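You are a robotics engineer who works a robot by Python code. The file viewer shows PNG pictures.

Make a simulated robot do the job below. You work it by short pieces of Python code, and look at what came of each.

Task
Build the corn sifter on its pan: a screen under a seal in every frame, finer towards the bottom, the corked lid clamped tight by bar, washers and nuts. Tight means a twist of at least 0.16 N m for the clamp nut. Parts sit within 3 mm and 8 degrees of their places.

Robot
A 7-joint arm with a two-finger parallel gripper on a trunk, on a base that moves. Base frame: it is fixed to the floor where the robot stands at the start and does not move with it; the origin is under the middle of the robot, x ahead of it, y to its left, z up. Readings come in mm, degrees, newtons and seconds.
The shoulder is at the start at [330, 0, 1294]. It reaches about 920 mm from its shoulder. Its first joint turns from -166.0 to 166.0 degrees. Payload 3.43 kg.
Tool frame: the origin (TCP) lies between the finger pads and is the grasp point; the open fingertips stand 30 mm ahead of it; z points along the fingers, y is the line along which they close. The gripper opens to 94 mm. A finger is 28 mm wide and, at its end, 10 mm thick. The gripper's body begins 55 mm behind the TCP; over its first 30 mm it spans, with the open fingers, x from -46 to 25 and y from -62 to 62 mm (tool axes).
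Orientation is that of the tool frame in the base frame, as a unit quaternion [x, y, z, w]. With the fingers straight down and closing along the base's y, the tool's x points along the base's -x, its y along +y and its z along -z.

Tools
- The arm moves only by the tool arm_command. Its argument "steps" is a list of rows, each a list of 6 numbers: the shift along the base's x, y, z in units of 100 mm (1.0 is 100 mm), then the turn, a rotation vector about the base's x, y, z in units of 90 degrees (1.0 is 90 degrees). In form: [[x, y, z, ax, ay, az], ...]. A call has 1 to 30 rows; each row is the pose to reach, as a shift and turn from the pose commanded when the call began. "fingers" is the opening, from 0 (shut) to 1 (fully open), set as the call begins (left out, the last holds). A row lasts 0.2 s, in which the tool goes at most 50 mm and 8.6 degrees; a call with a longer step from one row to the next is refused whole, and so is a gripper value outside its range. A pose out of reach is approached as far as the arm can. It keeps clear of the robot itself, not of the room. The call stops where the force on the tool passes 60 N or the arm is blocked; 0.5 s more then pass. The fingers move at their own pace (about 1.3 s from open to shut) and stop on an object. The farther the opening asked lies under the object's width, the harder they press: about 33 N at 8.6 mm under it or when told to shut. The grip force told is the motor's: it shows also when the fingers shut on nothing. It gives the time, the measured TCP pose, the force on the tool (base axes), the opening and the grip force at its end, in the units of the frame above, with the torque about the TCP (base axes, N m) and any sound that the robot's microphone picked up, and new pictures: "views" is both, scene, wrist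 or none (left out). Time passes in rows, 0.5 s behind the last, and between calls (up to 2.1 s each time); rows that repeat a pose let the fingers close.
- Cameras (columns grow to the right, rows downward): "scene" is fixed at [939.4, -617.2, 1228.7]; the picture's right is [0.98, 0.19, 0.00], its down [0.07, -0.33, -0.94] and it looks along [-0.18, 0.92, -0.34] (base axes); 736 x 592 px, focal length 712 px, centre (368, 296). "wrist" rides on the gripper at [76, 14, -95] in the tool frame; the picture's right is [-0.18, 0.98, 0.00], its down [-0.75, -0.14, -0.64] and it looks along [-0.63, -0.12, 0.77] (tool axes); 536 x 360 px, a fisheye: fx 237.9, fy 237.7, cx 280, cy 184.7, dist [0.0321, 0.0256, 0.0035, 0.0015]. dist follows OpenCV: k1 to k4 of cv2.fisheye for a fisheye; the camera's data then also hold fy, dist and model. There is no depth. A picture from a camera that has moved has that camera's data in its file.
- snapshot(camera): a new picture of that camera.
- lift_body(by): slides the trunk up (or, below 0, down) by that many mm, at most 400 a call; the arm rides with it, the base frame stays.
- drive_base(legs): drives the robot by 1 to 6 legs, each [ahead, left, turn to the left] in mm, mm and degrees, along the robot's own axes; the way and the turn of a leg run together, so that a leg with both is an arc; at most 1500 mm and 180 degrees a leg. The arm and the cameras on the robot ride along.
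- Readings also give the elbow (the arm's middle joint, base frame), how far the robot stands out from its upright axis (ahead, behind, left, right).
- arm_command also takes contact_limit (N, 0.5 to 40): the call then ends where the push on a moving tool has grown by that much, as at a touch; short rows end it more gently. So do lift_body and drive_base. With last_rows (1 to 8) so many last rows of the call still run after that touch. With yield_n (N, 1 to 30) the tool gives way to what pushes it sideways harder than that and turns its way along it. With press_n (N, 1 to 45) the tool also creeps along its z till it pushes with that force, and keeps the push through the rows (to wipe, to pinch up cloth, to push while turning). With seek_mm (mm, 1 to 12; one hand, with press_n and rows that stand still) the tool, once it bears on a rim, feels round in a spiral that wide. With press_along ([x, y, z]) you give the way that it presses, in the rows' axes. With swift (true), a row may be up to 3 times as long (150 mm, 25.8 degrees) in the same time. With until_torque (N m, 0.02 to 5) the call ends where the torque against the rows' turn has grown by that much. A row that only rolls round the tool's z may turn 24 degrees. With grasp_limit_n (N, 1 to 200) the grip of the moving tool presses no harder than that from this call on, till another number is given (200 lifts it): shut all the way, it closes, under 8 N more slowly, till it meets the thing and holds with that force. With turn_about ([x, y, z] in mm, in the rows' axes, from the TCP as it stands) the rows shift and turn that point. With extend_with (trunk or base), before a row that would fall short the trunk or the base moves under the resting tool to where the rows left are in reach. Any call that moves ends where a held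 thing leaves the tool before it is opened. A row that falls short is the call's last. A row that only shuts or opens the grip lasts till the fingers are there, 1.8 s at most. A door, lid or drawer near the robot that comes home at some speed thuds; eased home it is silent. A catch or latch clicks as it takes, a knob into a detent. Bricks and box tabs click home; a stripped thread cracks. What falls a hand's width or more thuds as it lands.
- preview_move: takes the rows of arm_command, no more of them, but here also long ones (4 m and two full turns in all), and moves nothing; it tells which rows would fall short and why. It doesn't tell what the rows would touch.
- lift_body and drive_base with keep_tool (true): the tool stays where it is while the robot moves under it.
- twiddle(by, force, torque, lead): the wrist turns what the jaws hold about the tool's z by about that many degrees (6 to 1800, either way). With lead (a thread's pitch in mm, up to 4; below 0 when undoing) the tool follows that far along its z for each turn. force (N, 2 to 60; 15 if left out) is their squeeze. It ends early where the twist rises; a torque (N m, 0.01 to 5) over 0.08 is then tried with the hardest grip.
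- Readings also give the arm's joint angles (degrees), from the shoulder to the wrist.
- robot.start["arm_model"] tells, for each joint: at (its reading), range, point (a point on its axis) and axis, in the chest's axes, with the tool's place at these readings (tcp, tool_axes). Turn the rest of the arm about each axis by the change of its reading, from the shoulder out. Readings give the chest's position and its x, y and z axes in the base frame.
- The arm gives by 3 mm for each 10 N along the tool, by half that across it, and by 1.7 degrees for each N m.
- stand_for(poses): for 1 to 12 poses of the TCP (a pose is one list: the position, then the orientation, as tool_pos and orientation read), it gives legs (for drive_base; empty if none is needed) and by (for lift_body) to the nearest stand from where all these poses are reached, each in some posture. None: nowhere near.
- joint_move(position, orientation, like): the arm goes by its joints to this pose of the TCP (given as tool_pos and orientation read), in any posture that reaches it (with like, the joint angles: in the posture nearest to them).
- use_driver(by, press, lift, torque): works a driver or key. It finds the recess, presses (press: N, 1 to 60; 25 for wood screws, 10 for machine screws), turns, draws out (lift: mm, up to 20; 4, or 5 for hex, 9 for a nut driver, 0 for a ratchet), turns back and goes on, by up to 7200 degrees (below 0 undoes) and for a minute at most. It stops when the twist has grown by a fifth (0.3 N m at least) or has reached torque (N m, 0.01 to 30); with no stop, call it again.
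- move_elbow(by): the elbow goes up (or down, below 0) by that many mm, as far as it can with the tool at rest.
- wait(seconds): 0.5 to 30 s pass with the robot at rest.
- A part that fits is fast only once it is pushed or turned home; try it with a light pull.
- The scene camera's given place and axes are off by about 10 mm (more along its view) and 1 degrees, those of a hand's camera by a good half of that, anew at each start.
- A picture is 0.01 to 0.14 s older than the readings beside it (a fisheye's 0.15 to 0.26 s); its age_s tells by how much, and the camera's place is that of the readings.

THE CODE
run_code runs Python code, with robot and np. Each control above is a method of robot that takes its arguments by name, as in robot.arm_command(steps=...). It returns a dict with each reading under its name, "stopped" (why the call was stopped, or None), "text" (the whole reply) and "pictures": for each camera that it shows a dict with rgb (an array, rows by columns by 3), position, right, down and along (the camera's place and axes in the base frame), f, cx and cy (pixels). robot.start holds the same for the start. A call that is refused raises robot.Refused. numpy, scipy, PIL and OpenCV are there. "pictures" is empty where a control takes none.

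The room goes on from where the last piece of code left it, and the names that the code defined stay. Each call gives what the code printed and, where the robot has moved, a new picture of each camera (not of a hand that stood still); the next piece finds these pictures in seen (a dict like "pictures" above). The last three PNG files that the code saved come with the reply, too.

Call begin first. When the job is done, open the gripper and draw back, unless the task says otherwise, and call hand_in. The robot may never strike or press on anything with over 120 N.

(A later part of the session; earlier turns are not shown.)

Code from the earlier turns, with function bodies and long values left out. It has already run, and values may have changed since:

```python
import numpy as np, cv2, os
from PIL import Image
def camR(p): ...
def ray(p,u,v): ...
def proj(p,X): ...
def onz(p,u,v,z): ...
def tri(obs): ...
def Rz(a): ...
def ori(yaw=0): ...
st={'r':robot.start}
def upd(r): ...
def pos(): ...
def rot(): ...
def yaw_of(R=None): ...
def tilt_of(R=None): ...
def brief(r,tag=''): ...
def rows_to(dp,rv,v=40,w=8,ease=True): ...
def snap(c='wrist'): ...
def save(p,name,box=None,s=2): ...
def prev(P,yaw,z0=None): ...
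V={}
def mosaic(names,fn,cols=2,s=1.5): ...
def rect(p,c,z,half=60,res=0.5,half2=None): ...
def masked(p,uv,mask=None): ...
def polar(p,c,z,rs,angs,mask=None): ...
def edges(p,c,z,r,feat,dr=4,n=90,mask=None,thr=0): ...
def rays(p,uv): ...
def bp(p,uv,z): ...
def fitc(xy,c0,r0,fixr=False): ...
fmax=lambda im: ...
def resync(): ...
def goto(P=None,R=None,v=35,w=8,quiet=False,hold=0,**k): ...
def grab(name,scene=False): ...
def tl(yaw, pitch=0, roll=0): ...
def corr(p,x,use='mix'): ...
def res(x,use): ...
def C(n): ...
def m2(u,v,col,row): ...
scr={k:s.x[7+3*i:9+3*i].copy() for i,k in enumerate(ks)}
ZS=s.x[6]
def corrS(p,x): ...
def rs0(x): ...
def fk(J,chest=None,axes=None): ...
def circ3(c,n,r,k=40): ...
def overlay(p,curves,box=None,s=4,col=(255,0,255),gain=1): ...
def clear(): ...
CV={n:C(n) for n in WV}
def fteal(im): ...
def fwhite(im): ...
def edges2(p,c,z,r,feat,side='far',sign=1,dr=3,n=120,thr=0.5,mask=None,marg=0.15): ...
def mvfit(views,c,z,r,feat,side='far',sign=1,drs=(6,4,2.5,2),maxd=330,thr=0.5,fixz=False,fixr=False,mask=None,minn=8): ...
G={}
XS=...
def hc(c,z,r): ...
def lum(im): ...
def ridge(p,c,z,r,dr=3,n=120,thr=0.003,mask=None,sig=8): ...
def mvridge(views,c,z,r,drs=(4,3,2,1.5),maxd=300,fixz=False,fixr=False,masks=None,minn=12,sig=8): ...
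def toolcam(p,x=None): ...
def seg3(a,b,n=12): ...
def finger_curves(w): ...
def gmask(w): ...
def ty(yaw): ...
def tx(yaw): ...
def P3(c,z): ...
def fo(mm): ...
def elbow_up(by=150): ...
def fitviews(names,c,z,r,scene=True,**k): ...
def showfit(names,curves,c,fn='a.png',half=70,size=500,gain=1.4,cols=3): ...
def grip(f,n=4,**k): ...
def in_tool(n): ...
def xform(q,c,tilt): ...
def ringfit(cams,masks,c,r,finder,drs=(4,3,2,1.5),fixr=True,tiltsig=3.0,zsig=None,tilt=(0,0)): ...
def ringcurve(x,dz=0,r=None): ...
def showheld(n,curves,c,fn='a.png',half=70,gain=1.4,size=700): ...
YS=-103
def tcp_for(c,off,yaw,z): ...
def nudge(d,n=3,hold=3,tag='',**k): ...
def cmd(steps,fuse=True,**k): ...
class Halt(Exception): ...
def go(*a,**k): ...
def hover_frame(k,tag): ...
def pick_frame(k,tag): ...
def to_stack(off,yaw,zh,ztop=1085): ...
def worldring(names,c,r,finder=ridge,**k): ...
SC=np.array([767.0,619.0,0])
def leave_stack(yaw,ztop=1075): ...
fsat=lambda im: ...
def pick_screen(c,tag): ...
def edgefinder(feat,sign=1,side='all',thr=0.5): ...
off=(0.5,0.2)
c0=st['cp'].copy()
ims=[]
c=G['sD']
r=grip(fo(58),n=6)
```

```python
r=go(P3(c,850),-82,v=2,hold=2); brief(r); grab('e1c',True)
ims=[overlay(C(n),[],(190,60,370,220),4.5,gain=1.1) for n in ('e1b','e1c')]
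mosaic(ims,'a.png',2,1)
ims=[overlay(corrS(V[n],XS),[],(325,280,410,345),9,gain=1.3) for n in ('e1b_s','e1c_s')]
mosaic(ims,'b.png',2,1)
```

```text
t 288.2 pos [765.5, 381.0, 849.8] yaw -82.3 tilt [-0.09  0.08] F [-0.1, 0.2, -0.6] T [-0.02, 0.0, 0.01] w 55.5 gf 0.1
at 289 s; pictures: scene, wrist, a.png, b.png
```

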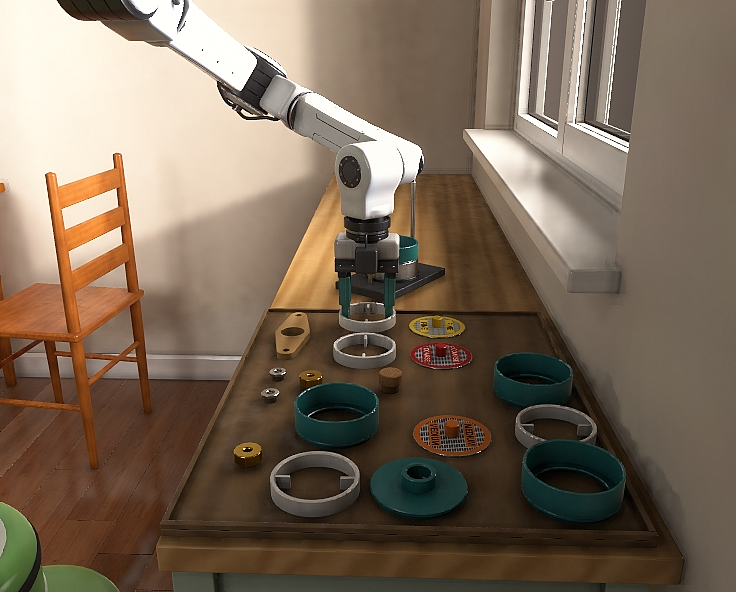

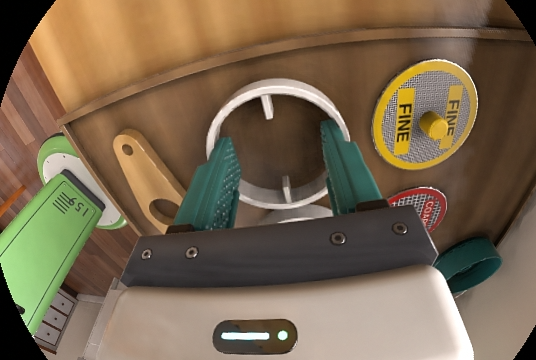

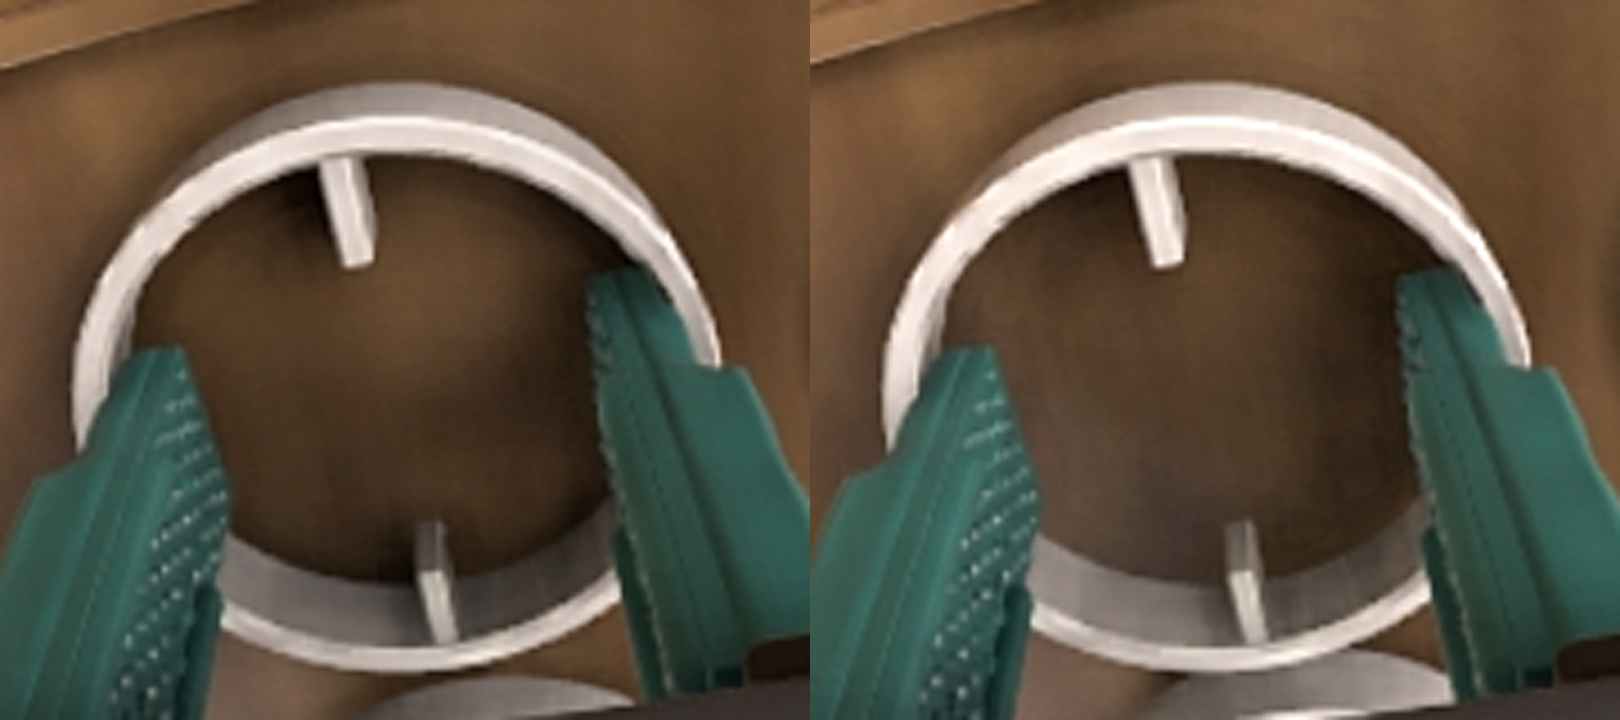

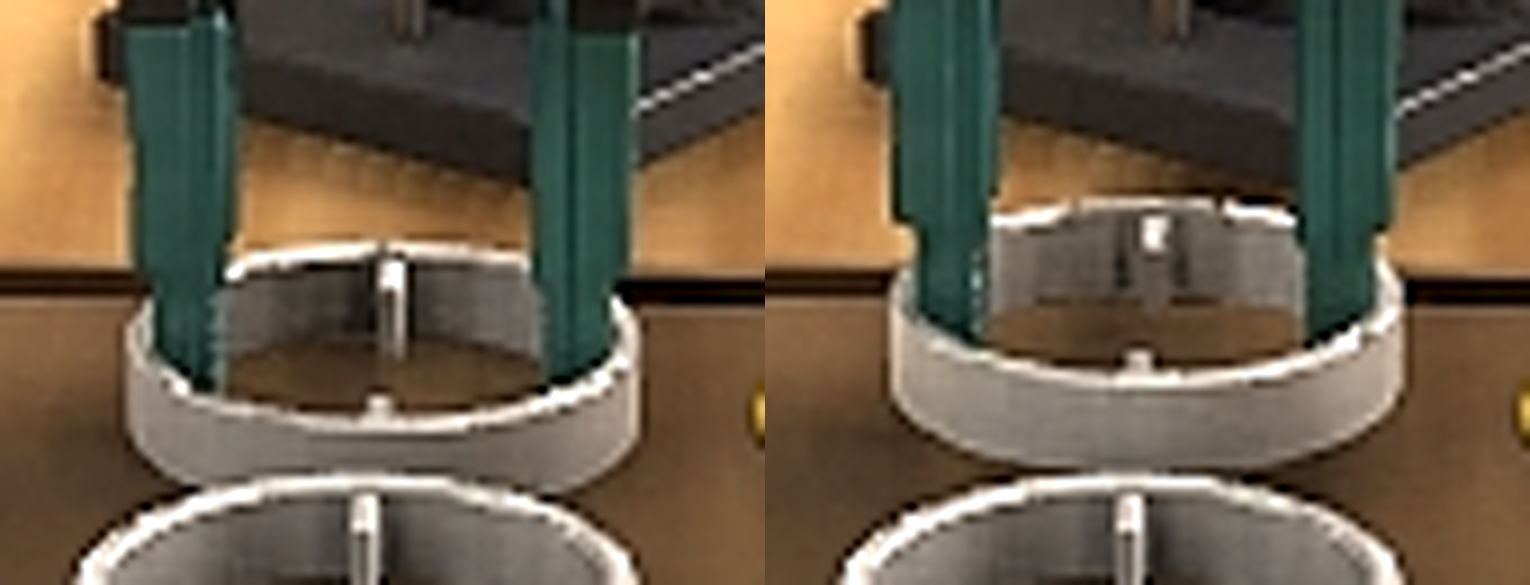

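```python
r=go(P3(c,900),-82,v=10,fingers=fo(61)); brief(r)
go(P3(c,1000),-60,v=25); go((790,400,1085),-30)
grab('e1d',True); m=gmask(st['r']['grip_width'])
for n in ('e1b','e1d'):
    print(mvfit([in_tool(n)],(0,0),17,44,fwhite,side='far',fixz=True,fixr=True,mask=m), mvfit([in_tool(n)],(0,0),17,39,fwhite,side='near',sign=-1,fixz=True,mask=m,drs=(2,1.5)))
off=(0,0)
to_stack(off,-30,950); grab('e1e',True)
go(tcp_for(SC,off,-30,921),-30,v=5,contact_limit=4); grab('e1f',True); brief(st['r'])
cur=[hc(SC,881,48),hc(SC,881,45)]
ims=[overlay(C(n),cur,(190,30,370,210),4.5,gain=1.1) for n in ('e1e','e1f')]
mosaic(ims,'a.png',2,1)
Image.fromarray(overlay(corrS(V['e1f_s'],XS),[],(340,180,450,290),7,gain=1.3)).save('b.png')
```

```text
t 290.4 pos [764.6, 379.6, 900.8] yaw -82.1 tilt [-0.17  0.15] F [0.5, 0.3, 0.4] T [0.01, 0.03, -0.04] w 56.2 gf 0.2   
(array([ 0.05, -0.38, 17.  , 44.  ]), 0.11, 1) (array([ 1.74, -0.01, 17.  , 38.48]), 0.17, 1)
(array([-0.28, -0.37, 17.  , 44.  ]), 0.24, 1) (array([ 0.51, -0.1 , 17.  , 39.41]), 0.12, 1)
 t 301.3 pos [766.2, 618.0, 949.6] yaw -29.7 tilt [ 0.22 -0.06] F [0.6, -0.1, -0.1] T [0.01, 0.0, -0.02] w 56.8 gf 0.1   
(array([-0.8, -1. , -0.4]), array([-0.06, -0.22,  0.34])) ({'wall': 234, 'rod': 108}, [438.6, 595.7, 1187.5], [-75.7, 71.3, 94.3, 90.4, -71.3, -85.9, 38.6])
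 t 304.0 pos [768.1, 619.7, 921.2] yaw -29.7 tilt [ 0.22 -0.06] F [0.2, -1.4, -1.9] T [0.01, 0.04, 0.03] w 56.8 gf 0.1
at 304 s; pictures: scene, wrist, a.png, b.png
```

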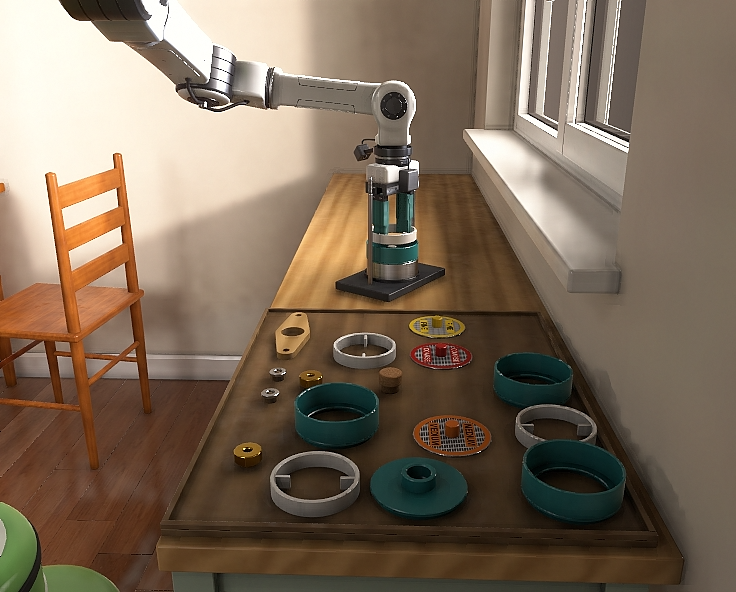

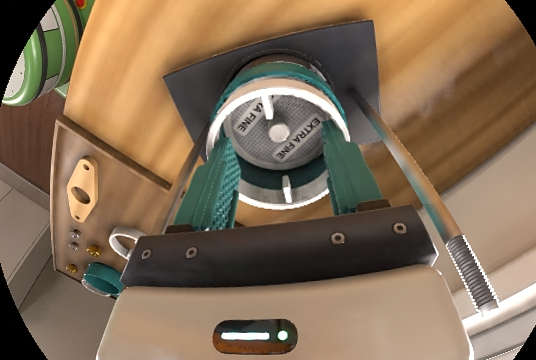

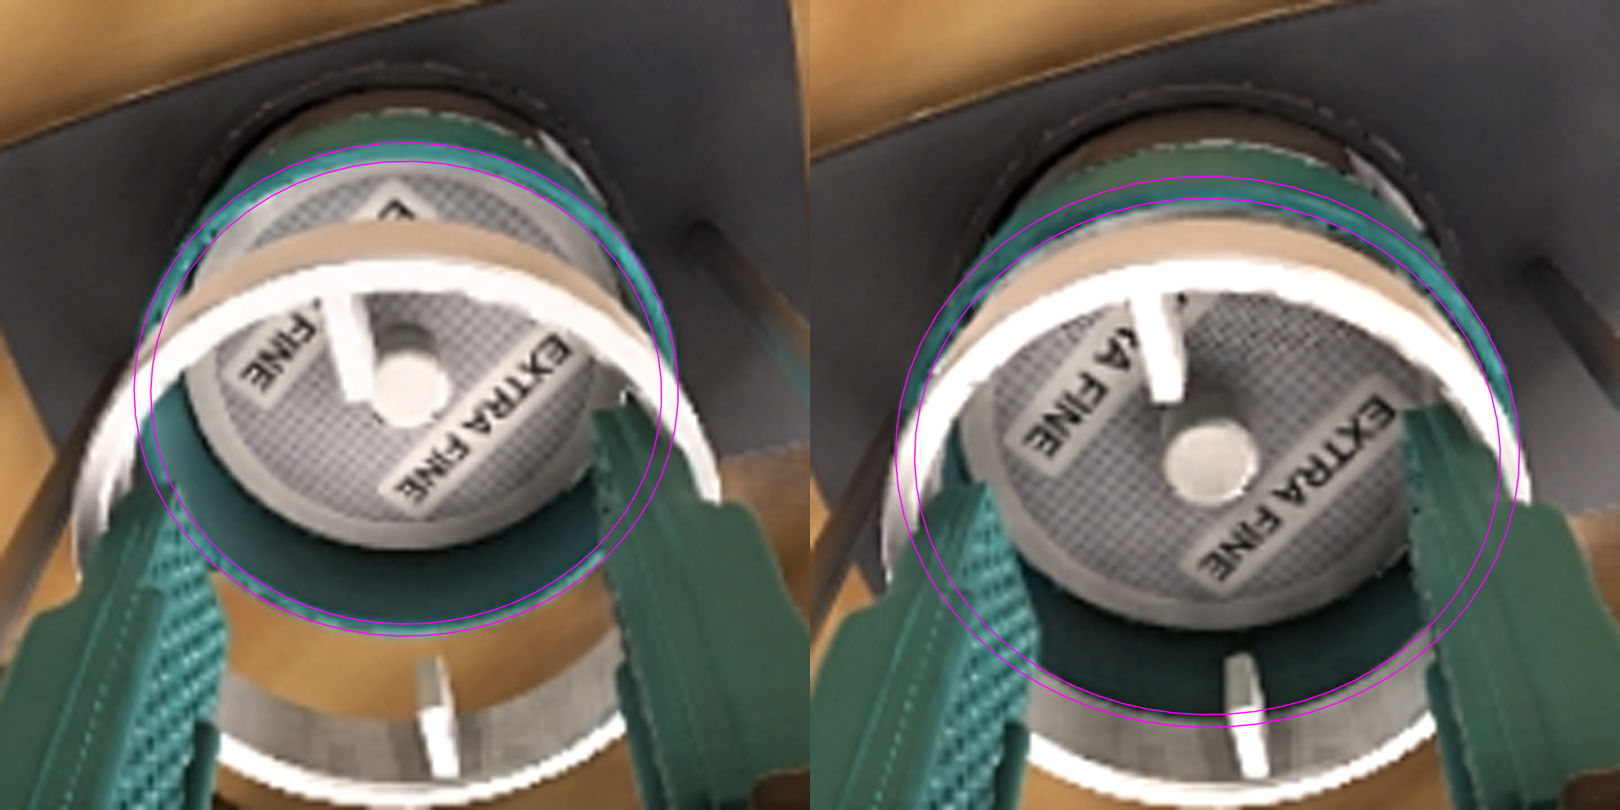

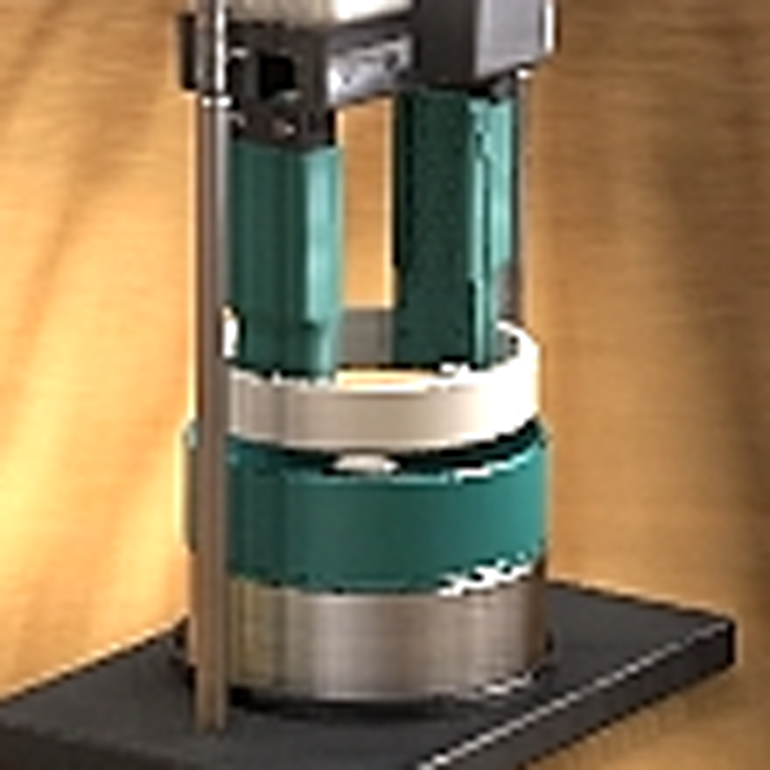

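```python
print(st['cp'])
print(mvfit([in_tool('e1e')],(0,0),950-881,46.4,lum,side='far',fixz=True,mask=m,drs=(2,)))
r=goto(tcp_for(SC,(0.3,-0.2),-30,919),-30,v=0.8,contact_limit=3)
r=goto(tcp_for(SC,(0.3,-0.2),-30,908),-30,v=0.8,contact_limit=3)
if not r['stopped']:
    r=goto(tcp_for(SC,(0.3,-0.2),-30,882),-30,v=1.2,contact_limit=3)
grab('e1g',True)
Image.fromarray(overlay(C('e1g'),[],(180,40,380,230),4.5,gain=1.1)).save('a.png')
```

```text
[767.15 619.1  921.01]
(array([-0.78, -0.18, 69.  , 45.94]), 0.83, 1)
 t 305.1 pos [766.9, 620.3, 919.2] yaw -29.7 tilt [ 0.22 -0.06] F [-0.3, 0.1, 0.1] T [-0.02, -0.02, -0.02] w 56.8 gf 0.0   
     err [-0.46  1.28  0.2 ] [-0.06 -0.22  0.34]
 t 308.2 pos [766.5, 619.2, 908.1] yaw -30.0 tilt [-0.14 -0.08] F [0.2, 0.0, -0.1] T [0.03, -0.03, 0.01] w 56.8 gf 0.1   
     err [-0.86  0.18  0.1 ] [-0.08  0.14 -0.02]
 t 312.1 pos [766.9, 619.9, 891.1] yaw -30.0 tilt [-0.11  0.03] F [-0.9, -1.4, 1.8] T [0.07, -0.02, 0.03] w 56.8 gf 0.1 STOP stopped in row 17: the force on the tool changed by as much as was asked; the commanded pose now lies on the row's line, as far along as the tool got
at 313 s; pictures: scene, wrist, a.png
```

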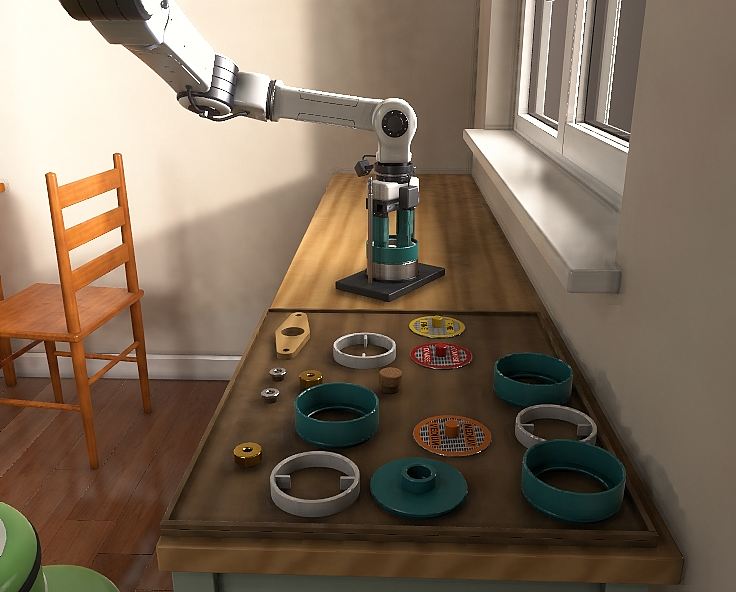

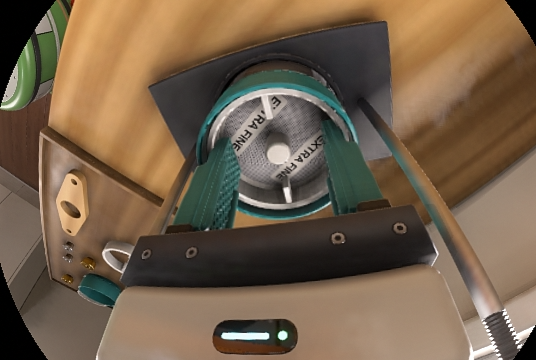

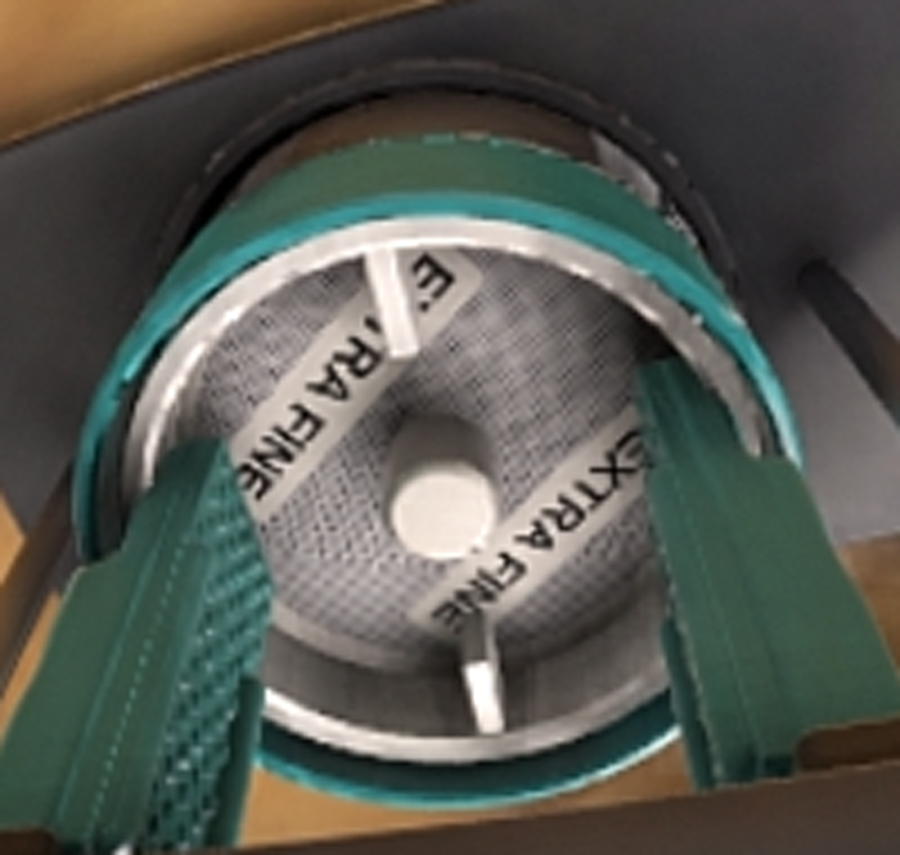

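```python
nudge((0,0,-2.5),tag='press'); nudge((0,0,2.3),tag='relax')
grip(fo(40))
c0=st['cp'].copy(); go(P3(c0,935),None,v=8,contact_limit=4); grab('e1h',True)
leave_stack(-82)
x=hover_frame('fC','f2a')
showfit(['e1h','f2a'],[hc(G['fC'],843.5,46.4)],G['fC'],size=600)
ims=[overlay(C('e1h'),[],(190,30,370,210),4,gain=1.1),overlay(C('f2a'),[hc(G['fC'],843.5,48)],(250,30,430,210),4,gain=1.4)]
mosaic(ims,'a.png',2,1)
```

```text
press t 313.8 pos [767.0, 620.0, 890.9] yaw -29.9 tilt [-0.08  0.14] F [-1.5, -1.5, 5.8] T [0.12, 0.05, 0.01] w 56.8 gf 0.1   
relax t 315.1 pos [767.0, 620.3, 891.1] yaw -29.9 tilt [-0.11  0.03] F [0.9, 0.0, 1.2] T [0.08, -0.01, 0.01] w 56.8 gf 0.1   
grip t 316.7 pos [767.6, 619.6, 891.4] yaw -29.9 tilt [-0.22  0.06] F [0.4, -0.2, 0.0] T [0.0, 0.01, 0.0] w 41.1 gf 0.0   
({'wall': 48, 'rod': 228}, [778.3, 443.0, 1252.9], [-12.7, 84.2, 112.9, 87.9, -84.8, -67.1, 29.6])
({'wall': 26, 'rod': 220}, [783.3, 426.7, 1234.8], [-10.5, 81.3, 113.5, 79.9, -85.1, -65.5, 34.7])
fC [1010.05  197.18  843.69   46.33] [1009.63  196.97  843.5    46.4 ] 0.26
at 330 s; pictures: scene, wrist, a.png
```

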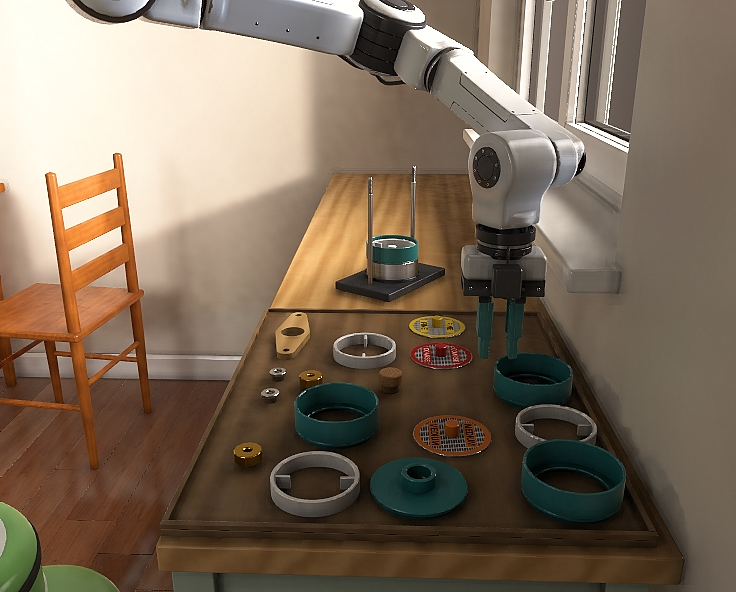

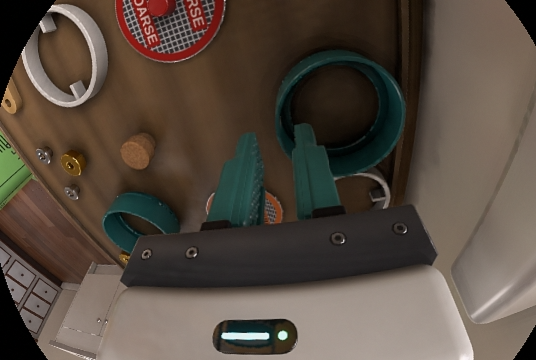

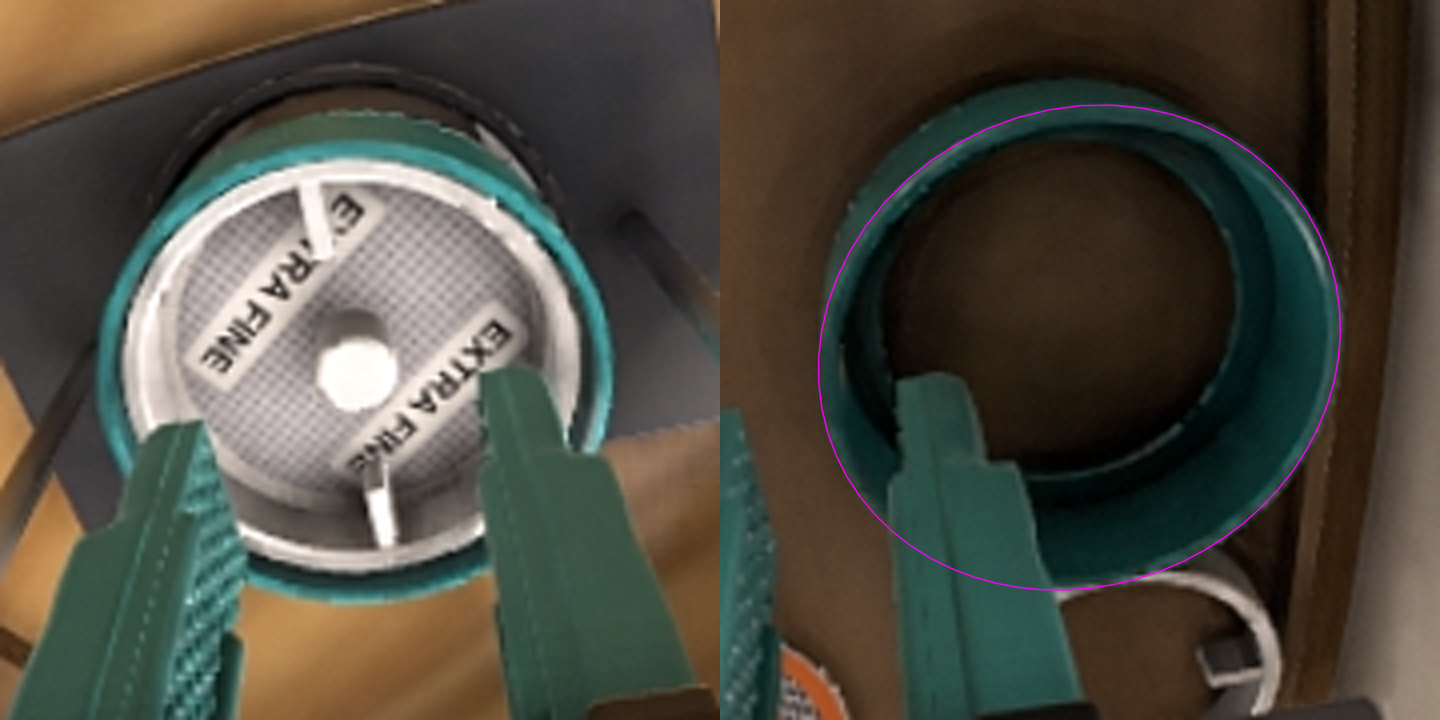

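```python
elbow_up(80); print(clear())
pick_frame('fC','f2')
go((830,420,990),-82); brief(st['r'])
grab('f2b',True)
def same_as(n,ref,box=(270,50,440,215)):
    a=V[n]['rgb'][box[1]:box[3],box[0]:box[2]].astype(np.float32); b=V[ref]['rgb'][box[1]:box[3],box[0]:box[2]].astype(np.float32)
    return a,b
x,e,k=ringfit([in_tool(c) for c in ('f2b','f2b_s')],[gmask(3.9),None],(0,45.4,10),46.4,ridge); print(x,e,k)
off=(0.4,45.9)
to_stack(off,YS,955); grab('f2c',True)
go(tcp_for(SC,off,YS,931),YS,v=5,contact_limit=4); grab('f2d',True); brief(st['r'])
cur=[hc(SC,881,48),hc(SC,881,45)]
ims=[overlay(C(n),cur,(250,20,450,220),4,gain=1.2) for n in ('f2c','f2d')]
mosaic(ims,'a.png',2,1)
cur=[hc((0.4,45.9),9.8,48),hc((0.4,45.9),9.8,45),hc((0.4,45.9),39.5,48)]
ims=[overlay(in_tool(n),cur,(260,40,440,220),4,gain=1.2) for n in ('f1b','f2b')]
mosaic(ims,'b.png',2,1)
```

```text
({'wall': 28, 'rod': 308}, [811.9, 385.1, 1316.9], [-1.0, 93.5, 135.8, 79.0, -105.9, -46.3, 37.0])
({'wall': 27, 'rod': 248}, [798.1, 400.5, 1252.1], [-5.0, 82.1, 125.2, 73.7, -92.1, -54.1, 36.6])
grip t 335.9 pos [964.5, 190.3, 852.8] yaw -82.1 tilt [-0.08 -0.09] F [-0.7, 0.3, 0.1] T [0.04, 0.0, 0.03] w 4.1 gf 33.1   
 t 341.9 pos [829.2, 420.4, 990.6] yaw -82.1 tilt [ 0.09 -0.08] F [-0.7, 1.2, -0.4] T [0.01, 0.03, 0.0] w 4.1 gf 33.1   
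[ 0.6  46.06  9.95 -0.29 -0.45 46.4 ] 0.17 [69, 47]
 t 350.7 pos [721.4, 629.1, 955.5] yaw -102.9 tilt [-0.05  0.25] F [0.0, -0.8, -0.4] T [0.03, 0.02, 0.01] w 4.1 gf 32.8   
(array([-0.79,  0.16,  0.5 ]), array([0.25, 0.05, 0.09])) ({'wall': 281, 'rod': 122}, [396.0, 588.7, 1188.4], [-82.9, 71.2, 94.4, 95.1, -70.6, -87.4, 114.5])
 t 353.2 pos [722.0, 627.8, 930.8] yaw -102.9 tilt [-0.21  0.27] F [0.4, 0.4, -1.2] T [0.0, -0.01, -0.02] w 4.1 gf 33.2
at 353 s; pictures: scene, wrist, a.png, b.png
```

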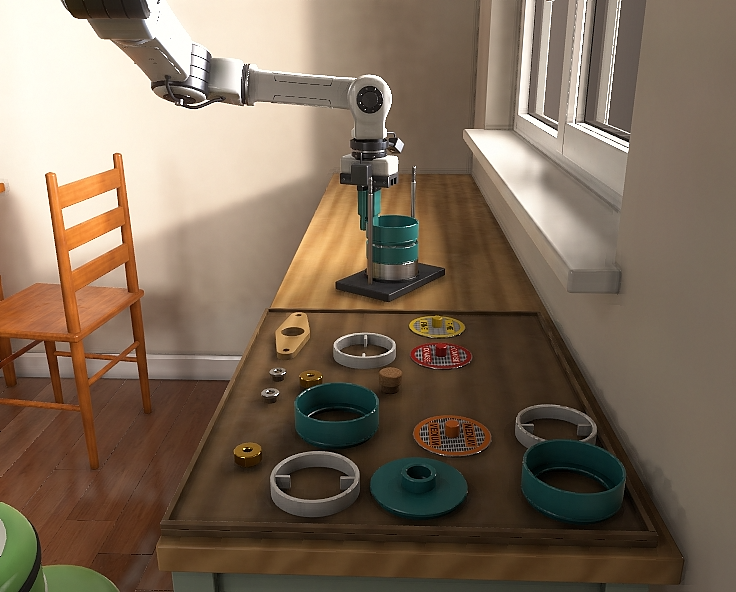

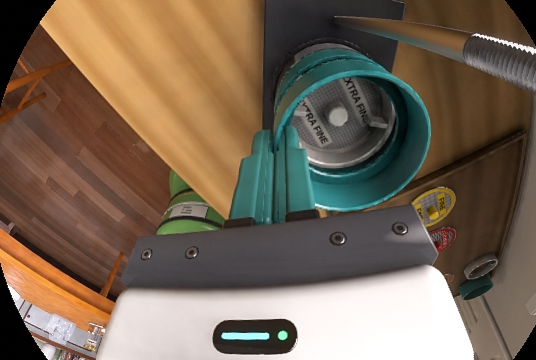

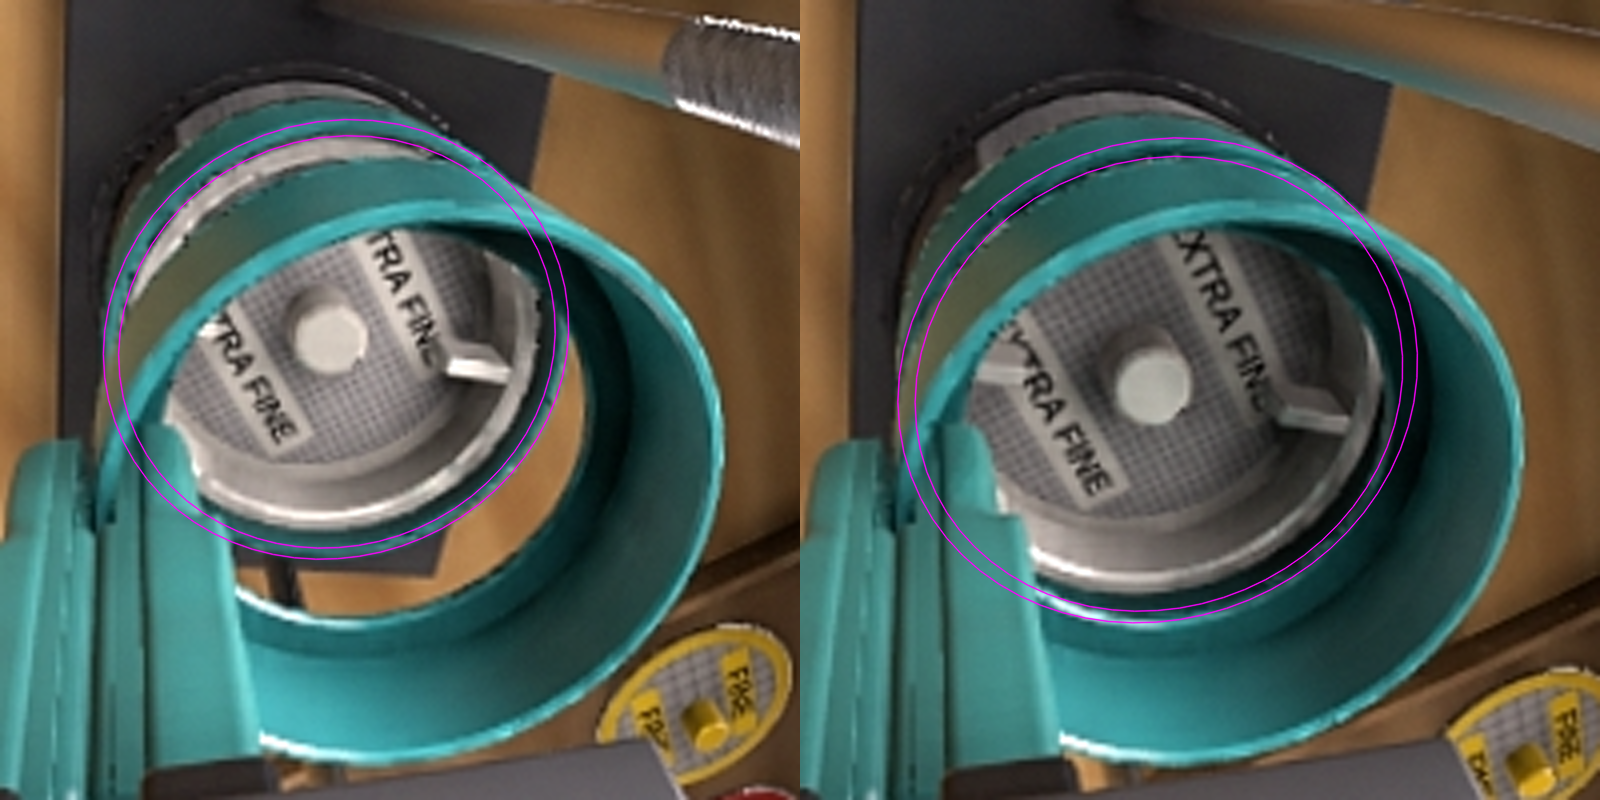

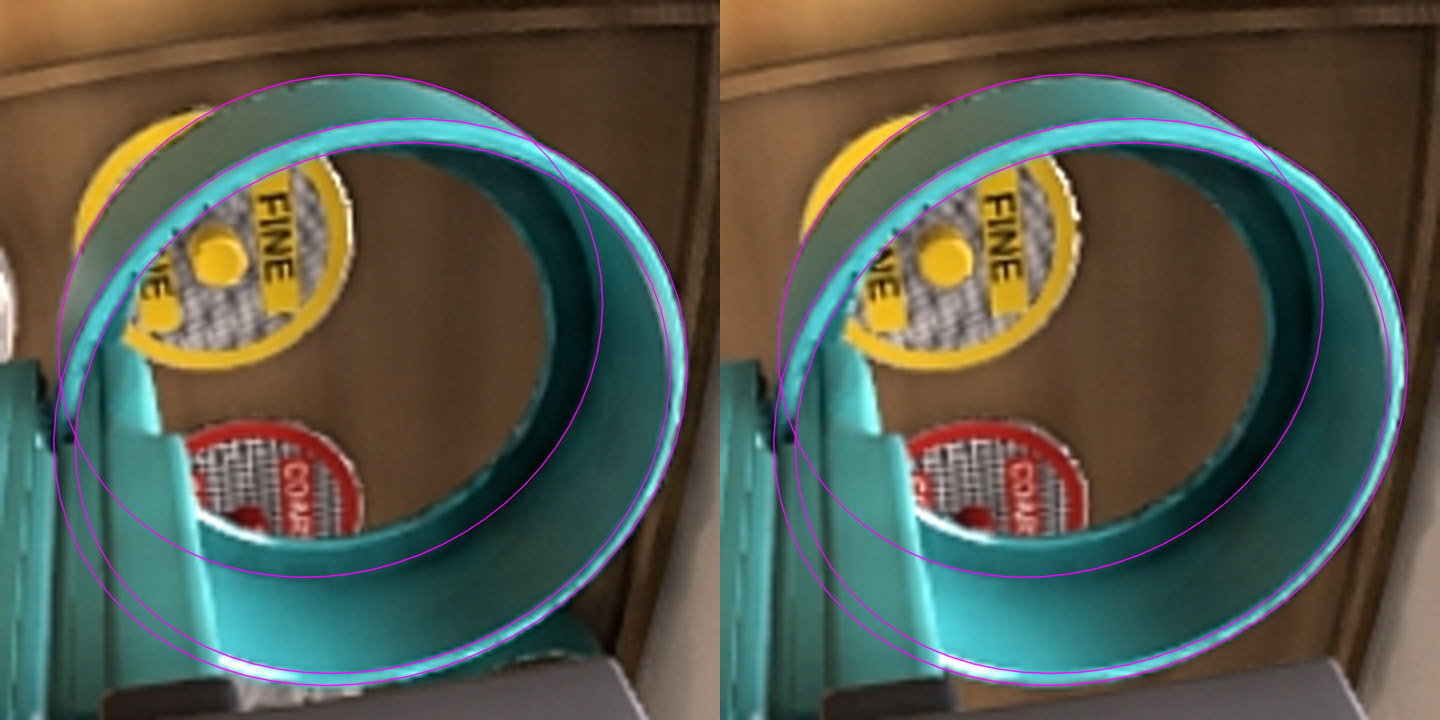

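```python
r=goto(tcp_for(SC,off,YS,912),YS,v=0.8,contact_limit=5)
r=nudge((0,0,-2),tag='press')
grab('f2e',True)
Image.fromarray(overlay(corrS(V['f2e_s'],XS),[],(350,205,440,290),10,gain=1.3)).save('b.png')
```

```text
t 357.1 pos [722.3, 630.0, 921.0] yaw -102.9 tilt [-0.07  0.09] F [-0.1, 0.6, -0.4] T [0.01, 0.07, 0.01] w 4.1 gf 32.8 STOP stopped in row 17: the force on the tool changed by as much as was asked; the commanded pose now lies on the row's line, as far along as the tool got 
press t 358.3 pos [720.6, 629.1, 921.1] yaw -102.9 tilt [0. 0.] F [-1.9, 0.4, 3.3] T [0.02, 0.0, -0.02] w 4.1 gf 33.3
at 359 s; pictures: scene, wrist, b.png
```

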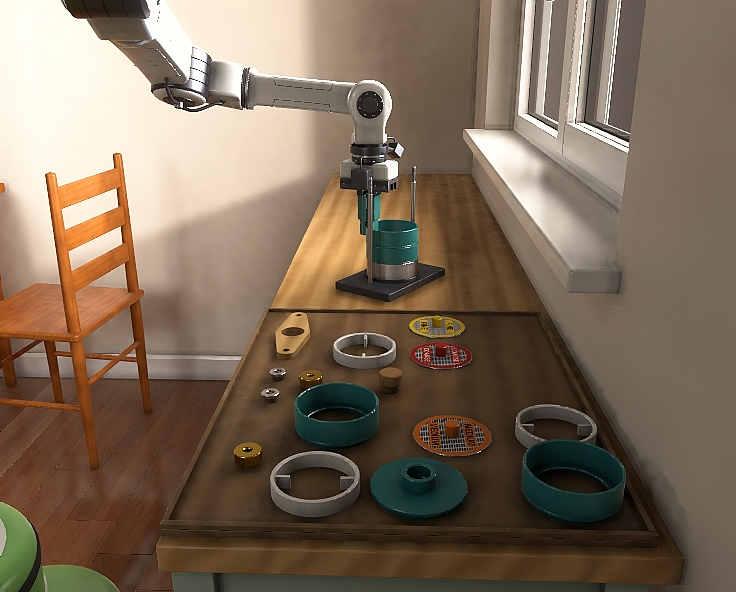

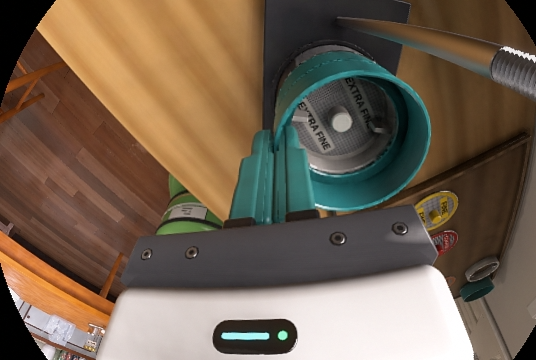

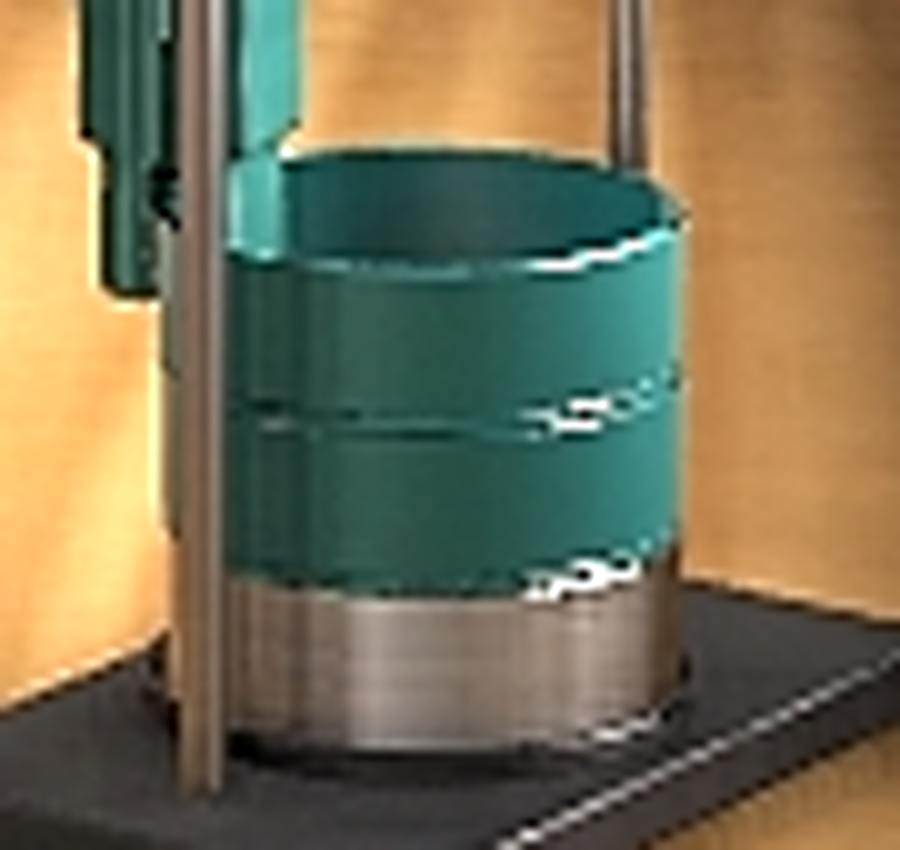

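```python
def release_frame():
    nudge((0,0,1.6),tag='relax'); grip(fo(18))
    c0=st['cp'].copy(); go(P3(c0,c0[2]+35),None,v=8,contact_limit=4)
def do_screen(k,tag,rim):
    c=scr[k]-[0.5,0.1]
    go(P3(c,1000),-30,fingers=fo(36)); elbow_up(100); go(P3(c,880),-30,v=20); print(clear())
    grab(tag+'a',True)
    x=mvfit([C(tag+'a')],c,ZS,44,fmax,side='all',fixz=True,mask=gmask(36)); print(x,c)
    pick_screen(c,tag+'b')
    m=gmask(st['r']['grip_width'])
    xx=mvfit([in_tool(tag+'b')],(0,0),32,44,fmax,side='all',fixz=True,mask=m,drs=(3,2)); print('in hand',xx)
    off=(xx[0][0],0.0)
    go((850,max(c[1],260),1000),-30)
    to_stack(off,-30,rim+69); grab(tag+'c',True)
    go(tcp_for(SC,off,-30,rim+41),-30,v=5,contact_limit=4); grab(tag+'d',True); brief(st['r'])
    cur=[hc(SC,rim,48),hc(SC,rim,45)]
    ims=[overlay(C(n),cur,(190,30,370,210),4.5,gain=1.1) for n in (tag+'c',tag+'d')]
    mosaic(ims,'a.png',2,1)
    return off
print('ref',mvfit([in_tool('s1b')],(0,0),32,44,fmax,side='all',fixz=True,mask=gmask(14.6),drs=(3,2)))
release_frame(); grab('f2f',True)
leave_stack(-30)
off=do_screen('fine','s2',911)
```

```text
ref (array([ 0.29, -0.59, 32.  , 44.35]), 0.31, 1)
relax t 360.1 pos [722.2, 629.2, 921.1] yaw -102.9 tilt [0.09 0.07] F [0.0, 0.6, 0.6] T [0.0, 0.02, -0.02] w 4.1 gf 33.0   
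grip t 361.7 pos [722.3, 629.4, 920.8] yaw -102.9 tilt [0. 0.] F [0.0, 1.0, 0.1] T [0.01, -0.01, 0.0] w 19.2 gf 0.1   
({'wall': 103, 'rod': 98}, [623.3, 569.9, 1214.2], [-44.5, 76.6, 112.7, 93.5, -74.1, -69.1, 0.4])
(array([872.21, 395.32, 810.76,  43.84]), 0.36, 1) [872.46 395.43]
({'wall': 100, 'rod': 111}, [669.1, 553.4, 1253.2], [-36.1, 84.7, 128.1, 89.0, -83.8, -52.1, -1.9])
grip t 378.5 pos [871.9, 395.6, 843.7] yaw -30.1 tilt [ 0.05 -0.25] F [-0.7, -0.2, 1.1] T [0.02, 0.0, 0.03] w 14.1 gf 33.2   
in hand (array([-0.1 , -0.64, 32.  , 44.2 ]), 0.45, 1)
 t 390.2 pos [766.9, 617.8, 980.6] yaw -29.8 tilt [ 0.22 -0.06] F [-0.2, 0.3, -0.5] T [0.02, 0.02, -0.03] w 14.1 gf 33.1   
(array([-0.02, -1.25,  0.6 ]), array([-0.06, -0.22,  0.23])) ({'wall': 232, 'rod': 136}, [437.9, 599.4, 1194.5], [-75.8, 72.8, 90.2, 92.7, -72.9, -90.4, 37.8])
 t 392.8 pos [767.0, 619.0, 951.6] yaw -29.8 tilt [ 0.22 -0.06] F [-0.3, 0.1, -0.3] T [0.0, 0.0, -0.01] w 14.1 gf 33.1
at 393 s; pictures: scene, wrist, a.png
```

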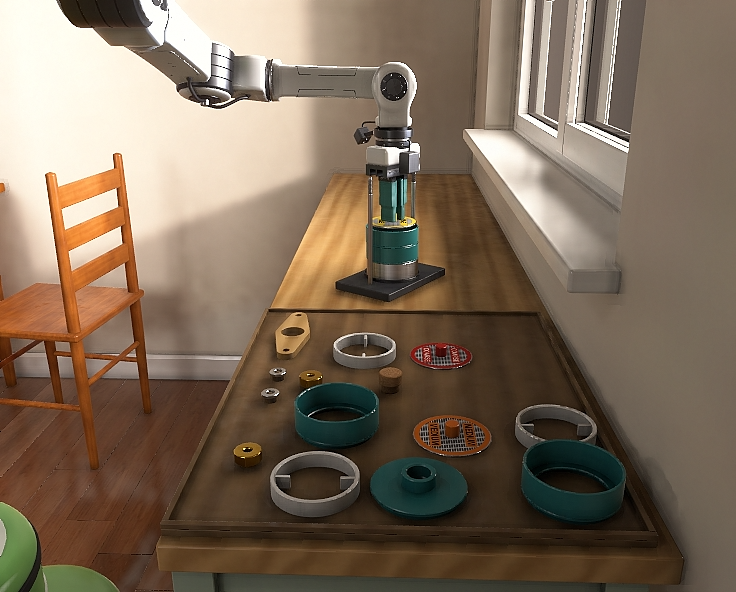

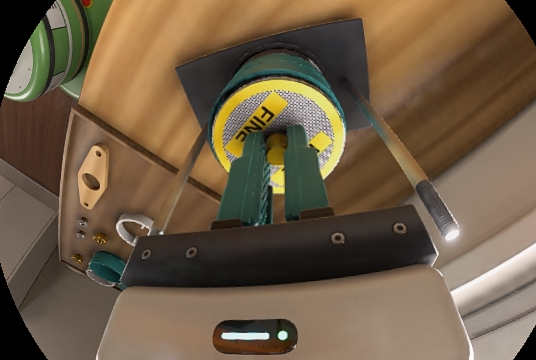

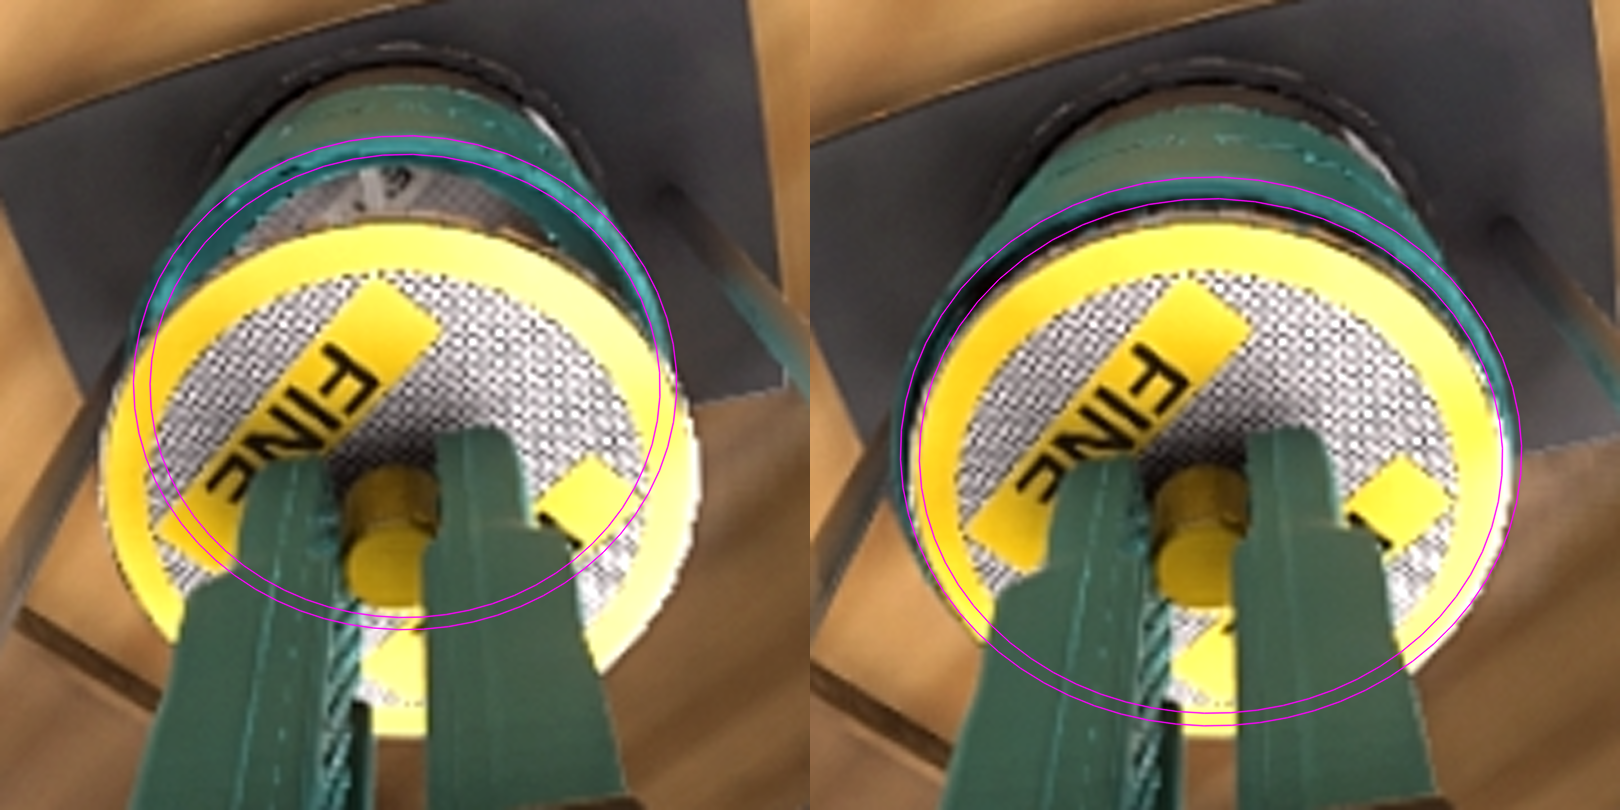

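```python
def lower_in(off,rim,zexp,yaw=-30):
    go(tcp_for(SC,off,yaw,rim+39),yaw,v=1.5)
    r=goto(tcp_for(SC,off,yaw,rim+27),yaw,v=0.8,contact_limit=3)
    if not r['stopped']:
        r=goto(tcp_for(SC,off,yaw,zexp-7),yaw,v=1.2,contact_limit=3)
    ok=r['stopped'] and abs(r['tool_pos'][2]-zexp)<2.0
    print('seated' if ok else 'NOT at expected height',r['tool_pos'][2],zexp)
    return ok
if lower_in((off[0],0.6),911,919.4):
    grip(fo(30))
    c0=st['cp'].copy(); go(P3(c0,965),None,v=8,contact_limit=4); grab('s2f',True)
    Image.fromarray(overlay(C('s2f'),[],(190,30,370,210),4,gain=1.1)).save('b.png')
```

```text
t 397.0 pos [766.6, 617.7, 938.0] yaw -29.8 tilt [ 0.22 -0.06] F [-0.6, 0.9, -0.4] T [-0.05, 0.02, 0.04] w 14.1 gf 32.8   
     err [-0.02 -0.83  0.  ] [-0.06 -0.22  0.23]
 t 401.2 pos [765.5, 619.7, 919.1] yaw -30.1 tilt [ 0.11 -0.03] F [-0.8, 0.2, 1.9] T [-0.03, 0.06, -0.01] w 14.1 gf 33.1 STOP stopped in row 18: the force on the tool changed by as much as was asked; the commanded pose now lies on the row's line, as far along as the tool got 
seated 919.1 919.4
grip t 402.5 pos [766.3, 618.1, 919.8] yaw -30.1 tilt [ 0.11 -0.03] F [-0.9, -0.3, 0.0] T [0.01, 0.03, 0.02] w 30.4 gf 0.1
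at 405 s; pictures: scene, wrist, b.png
```

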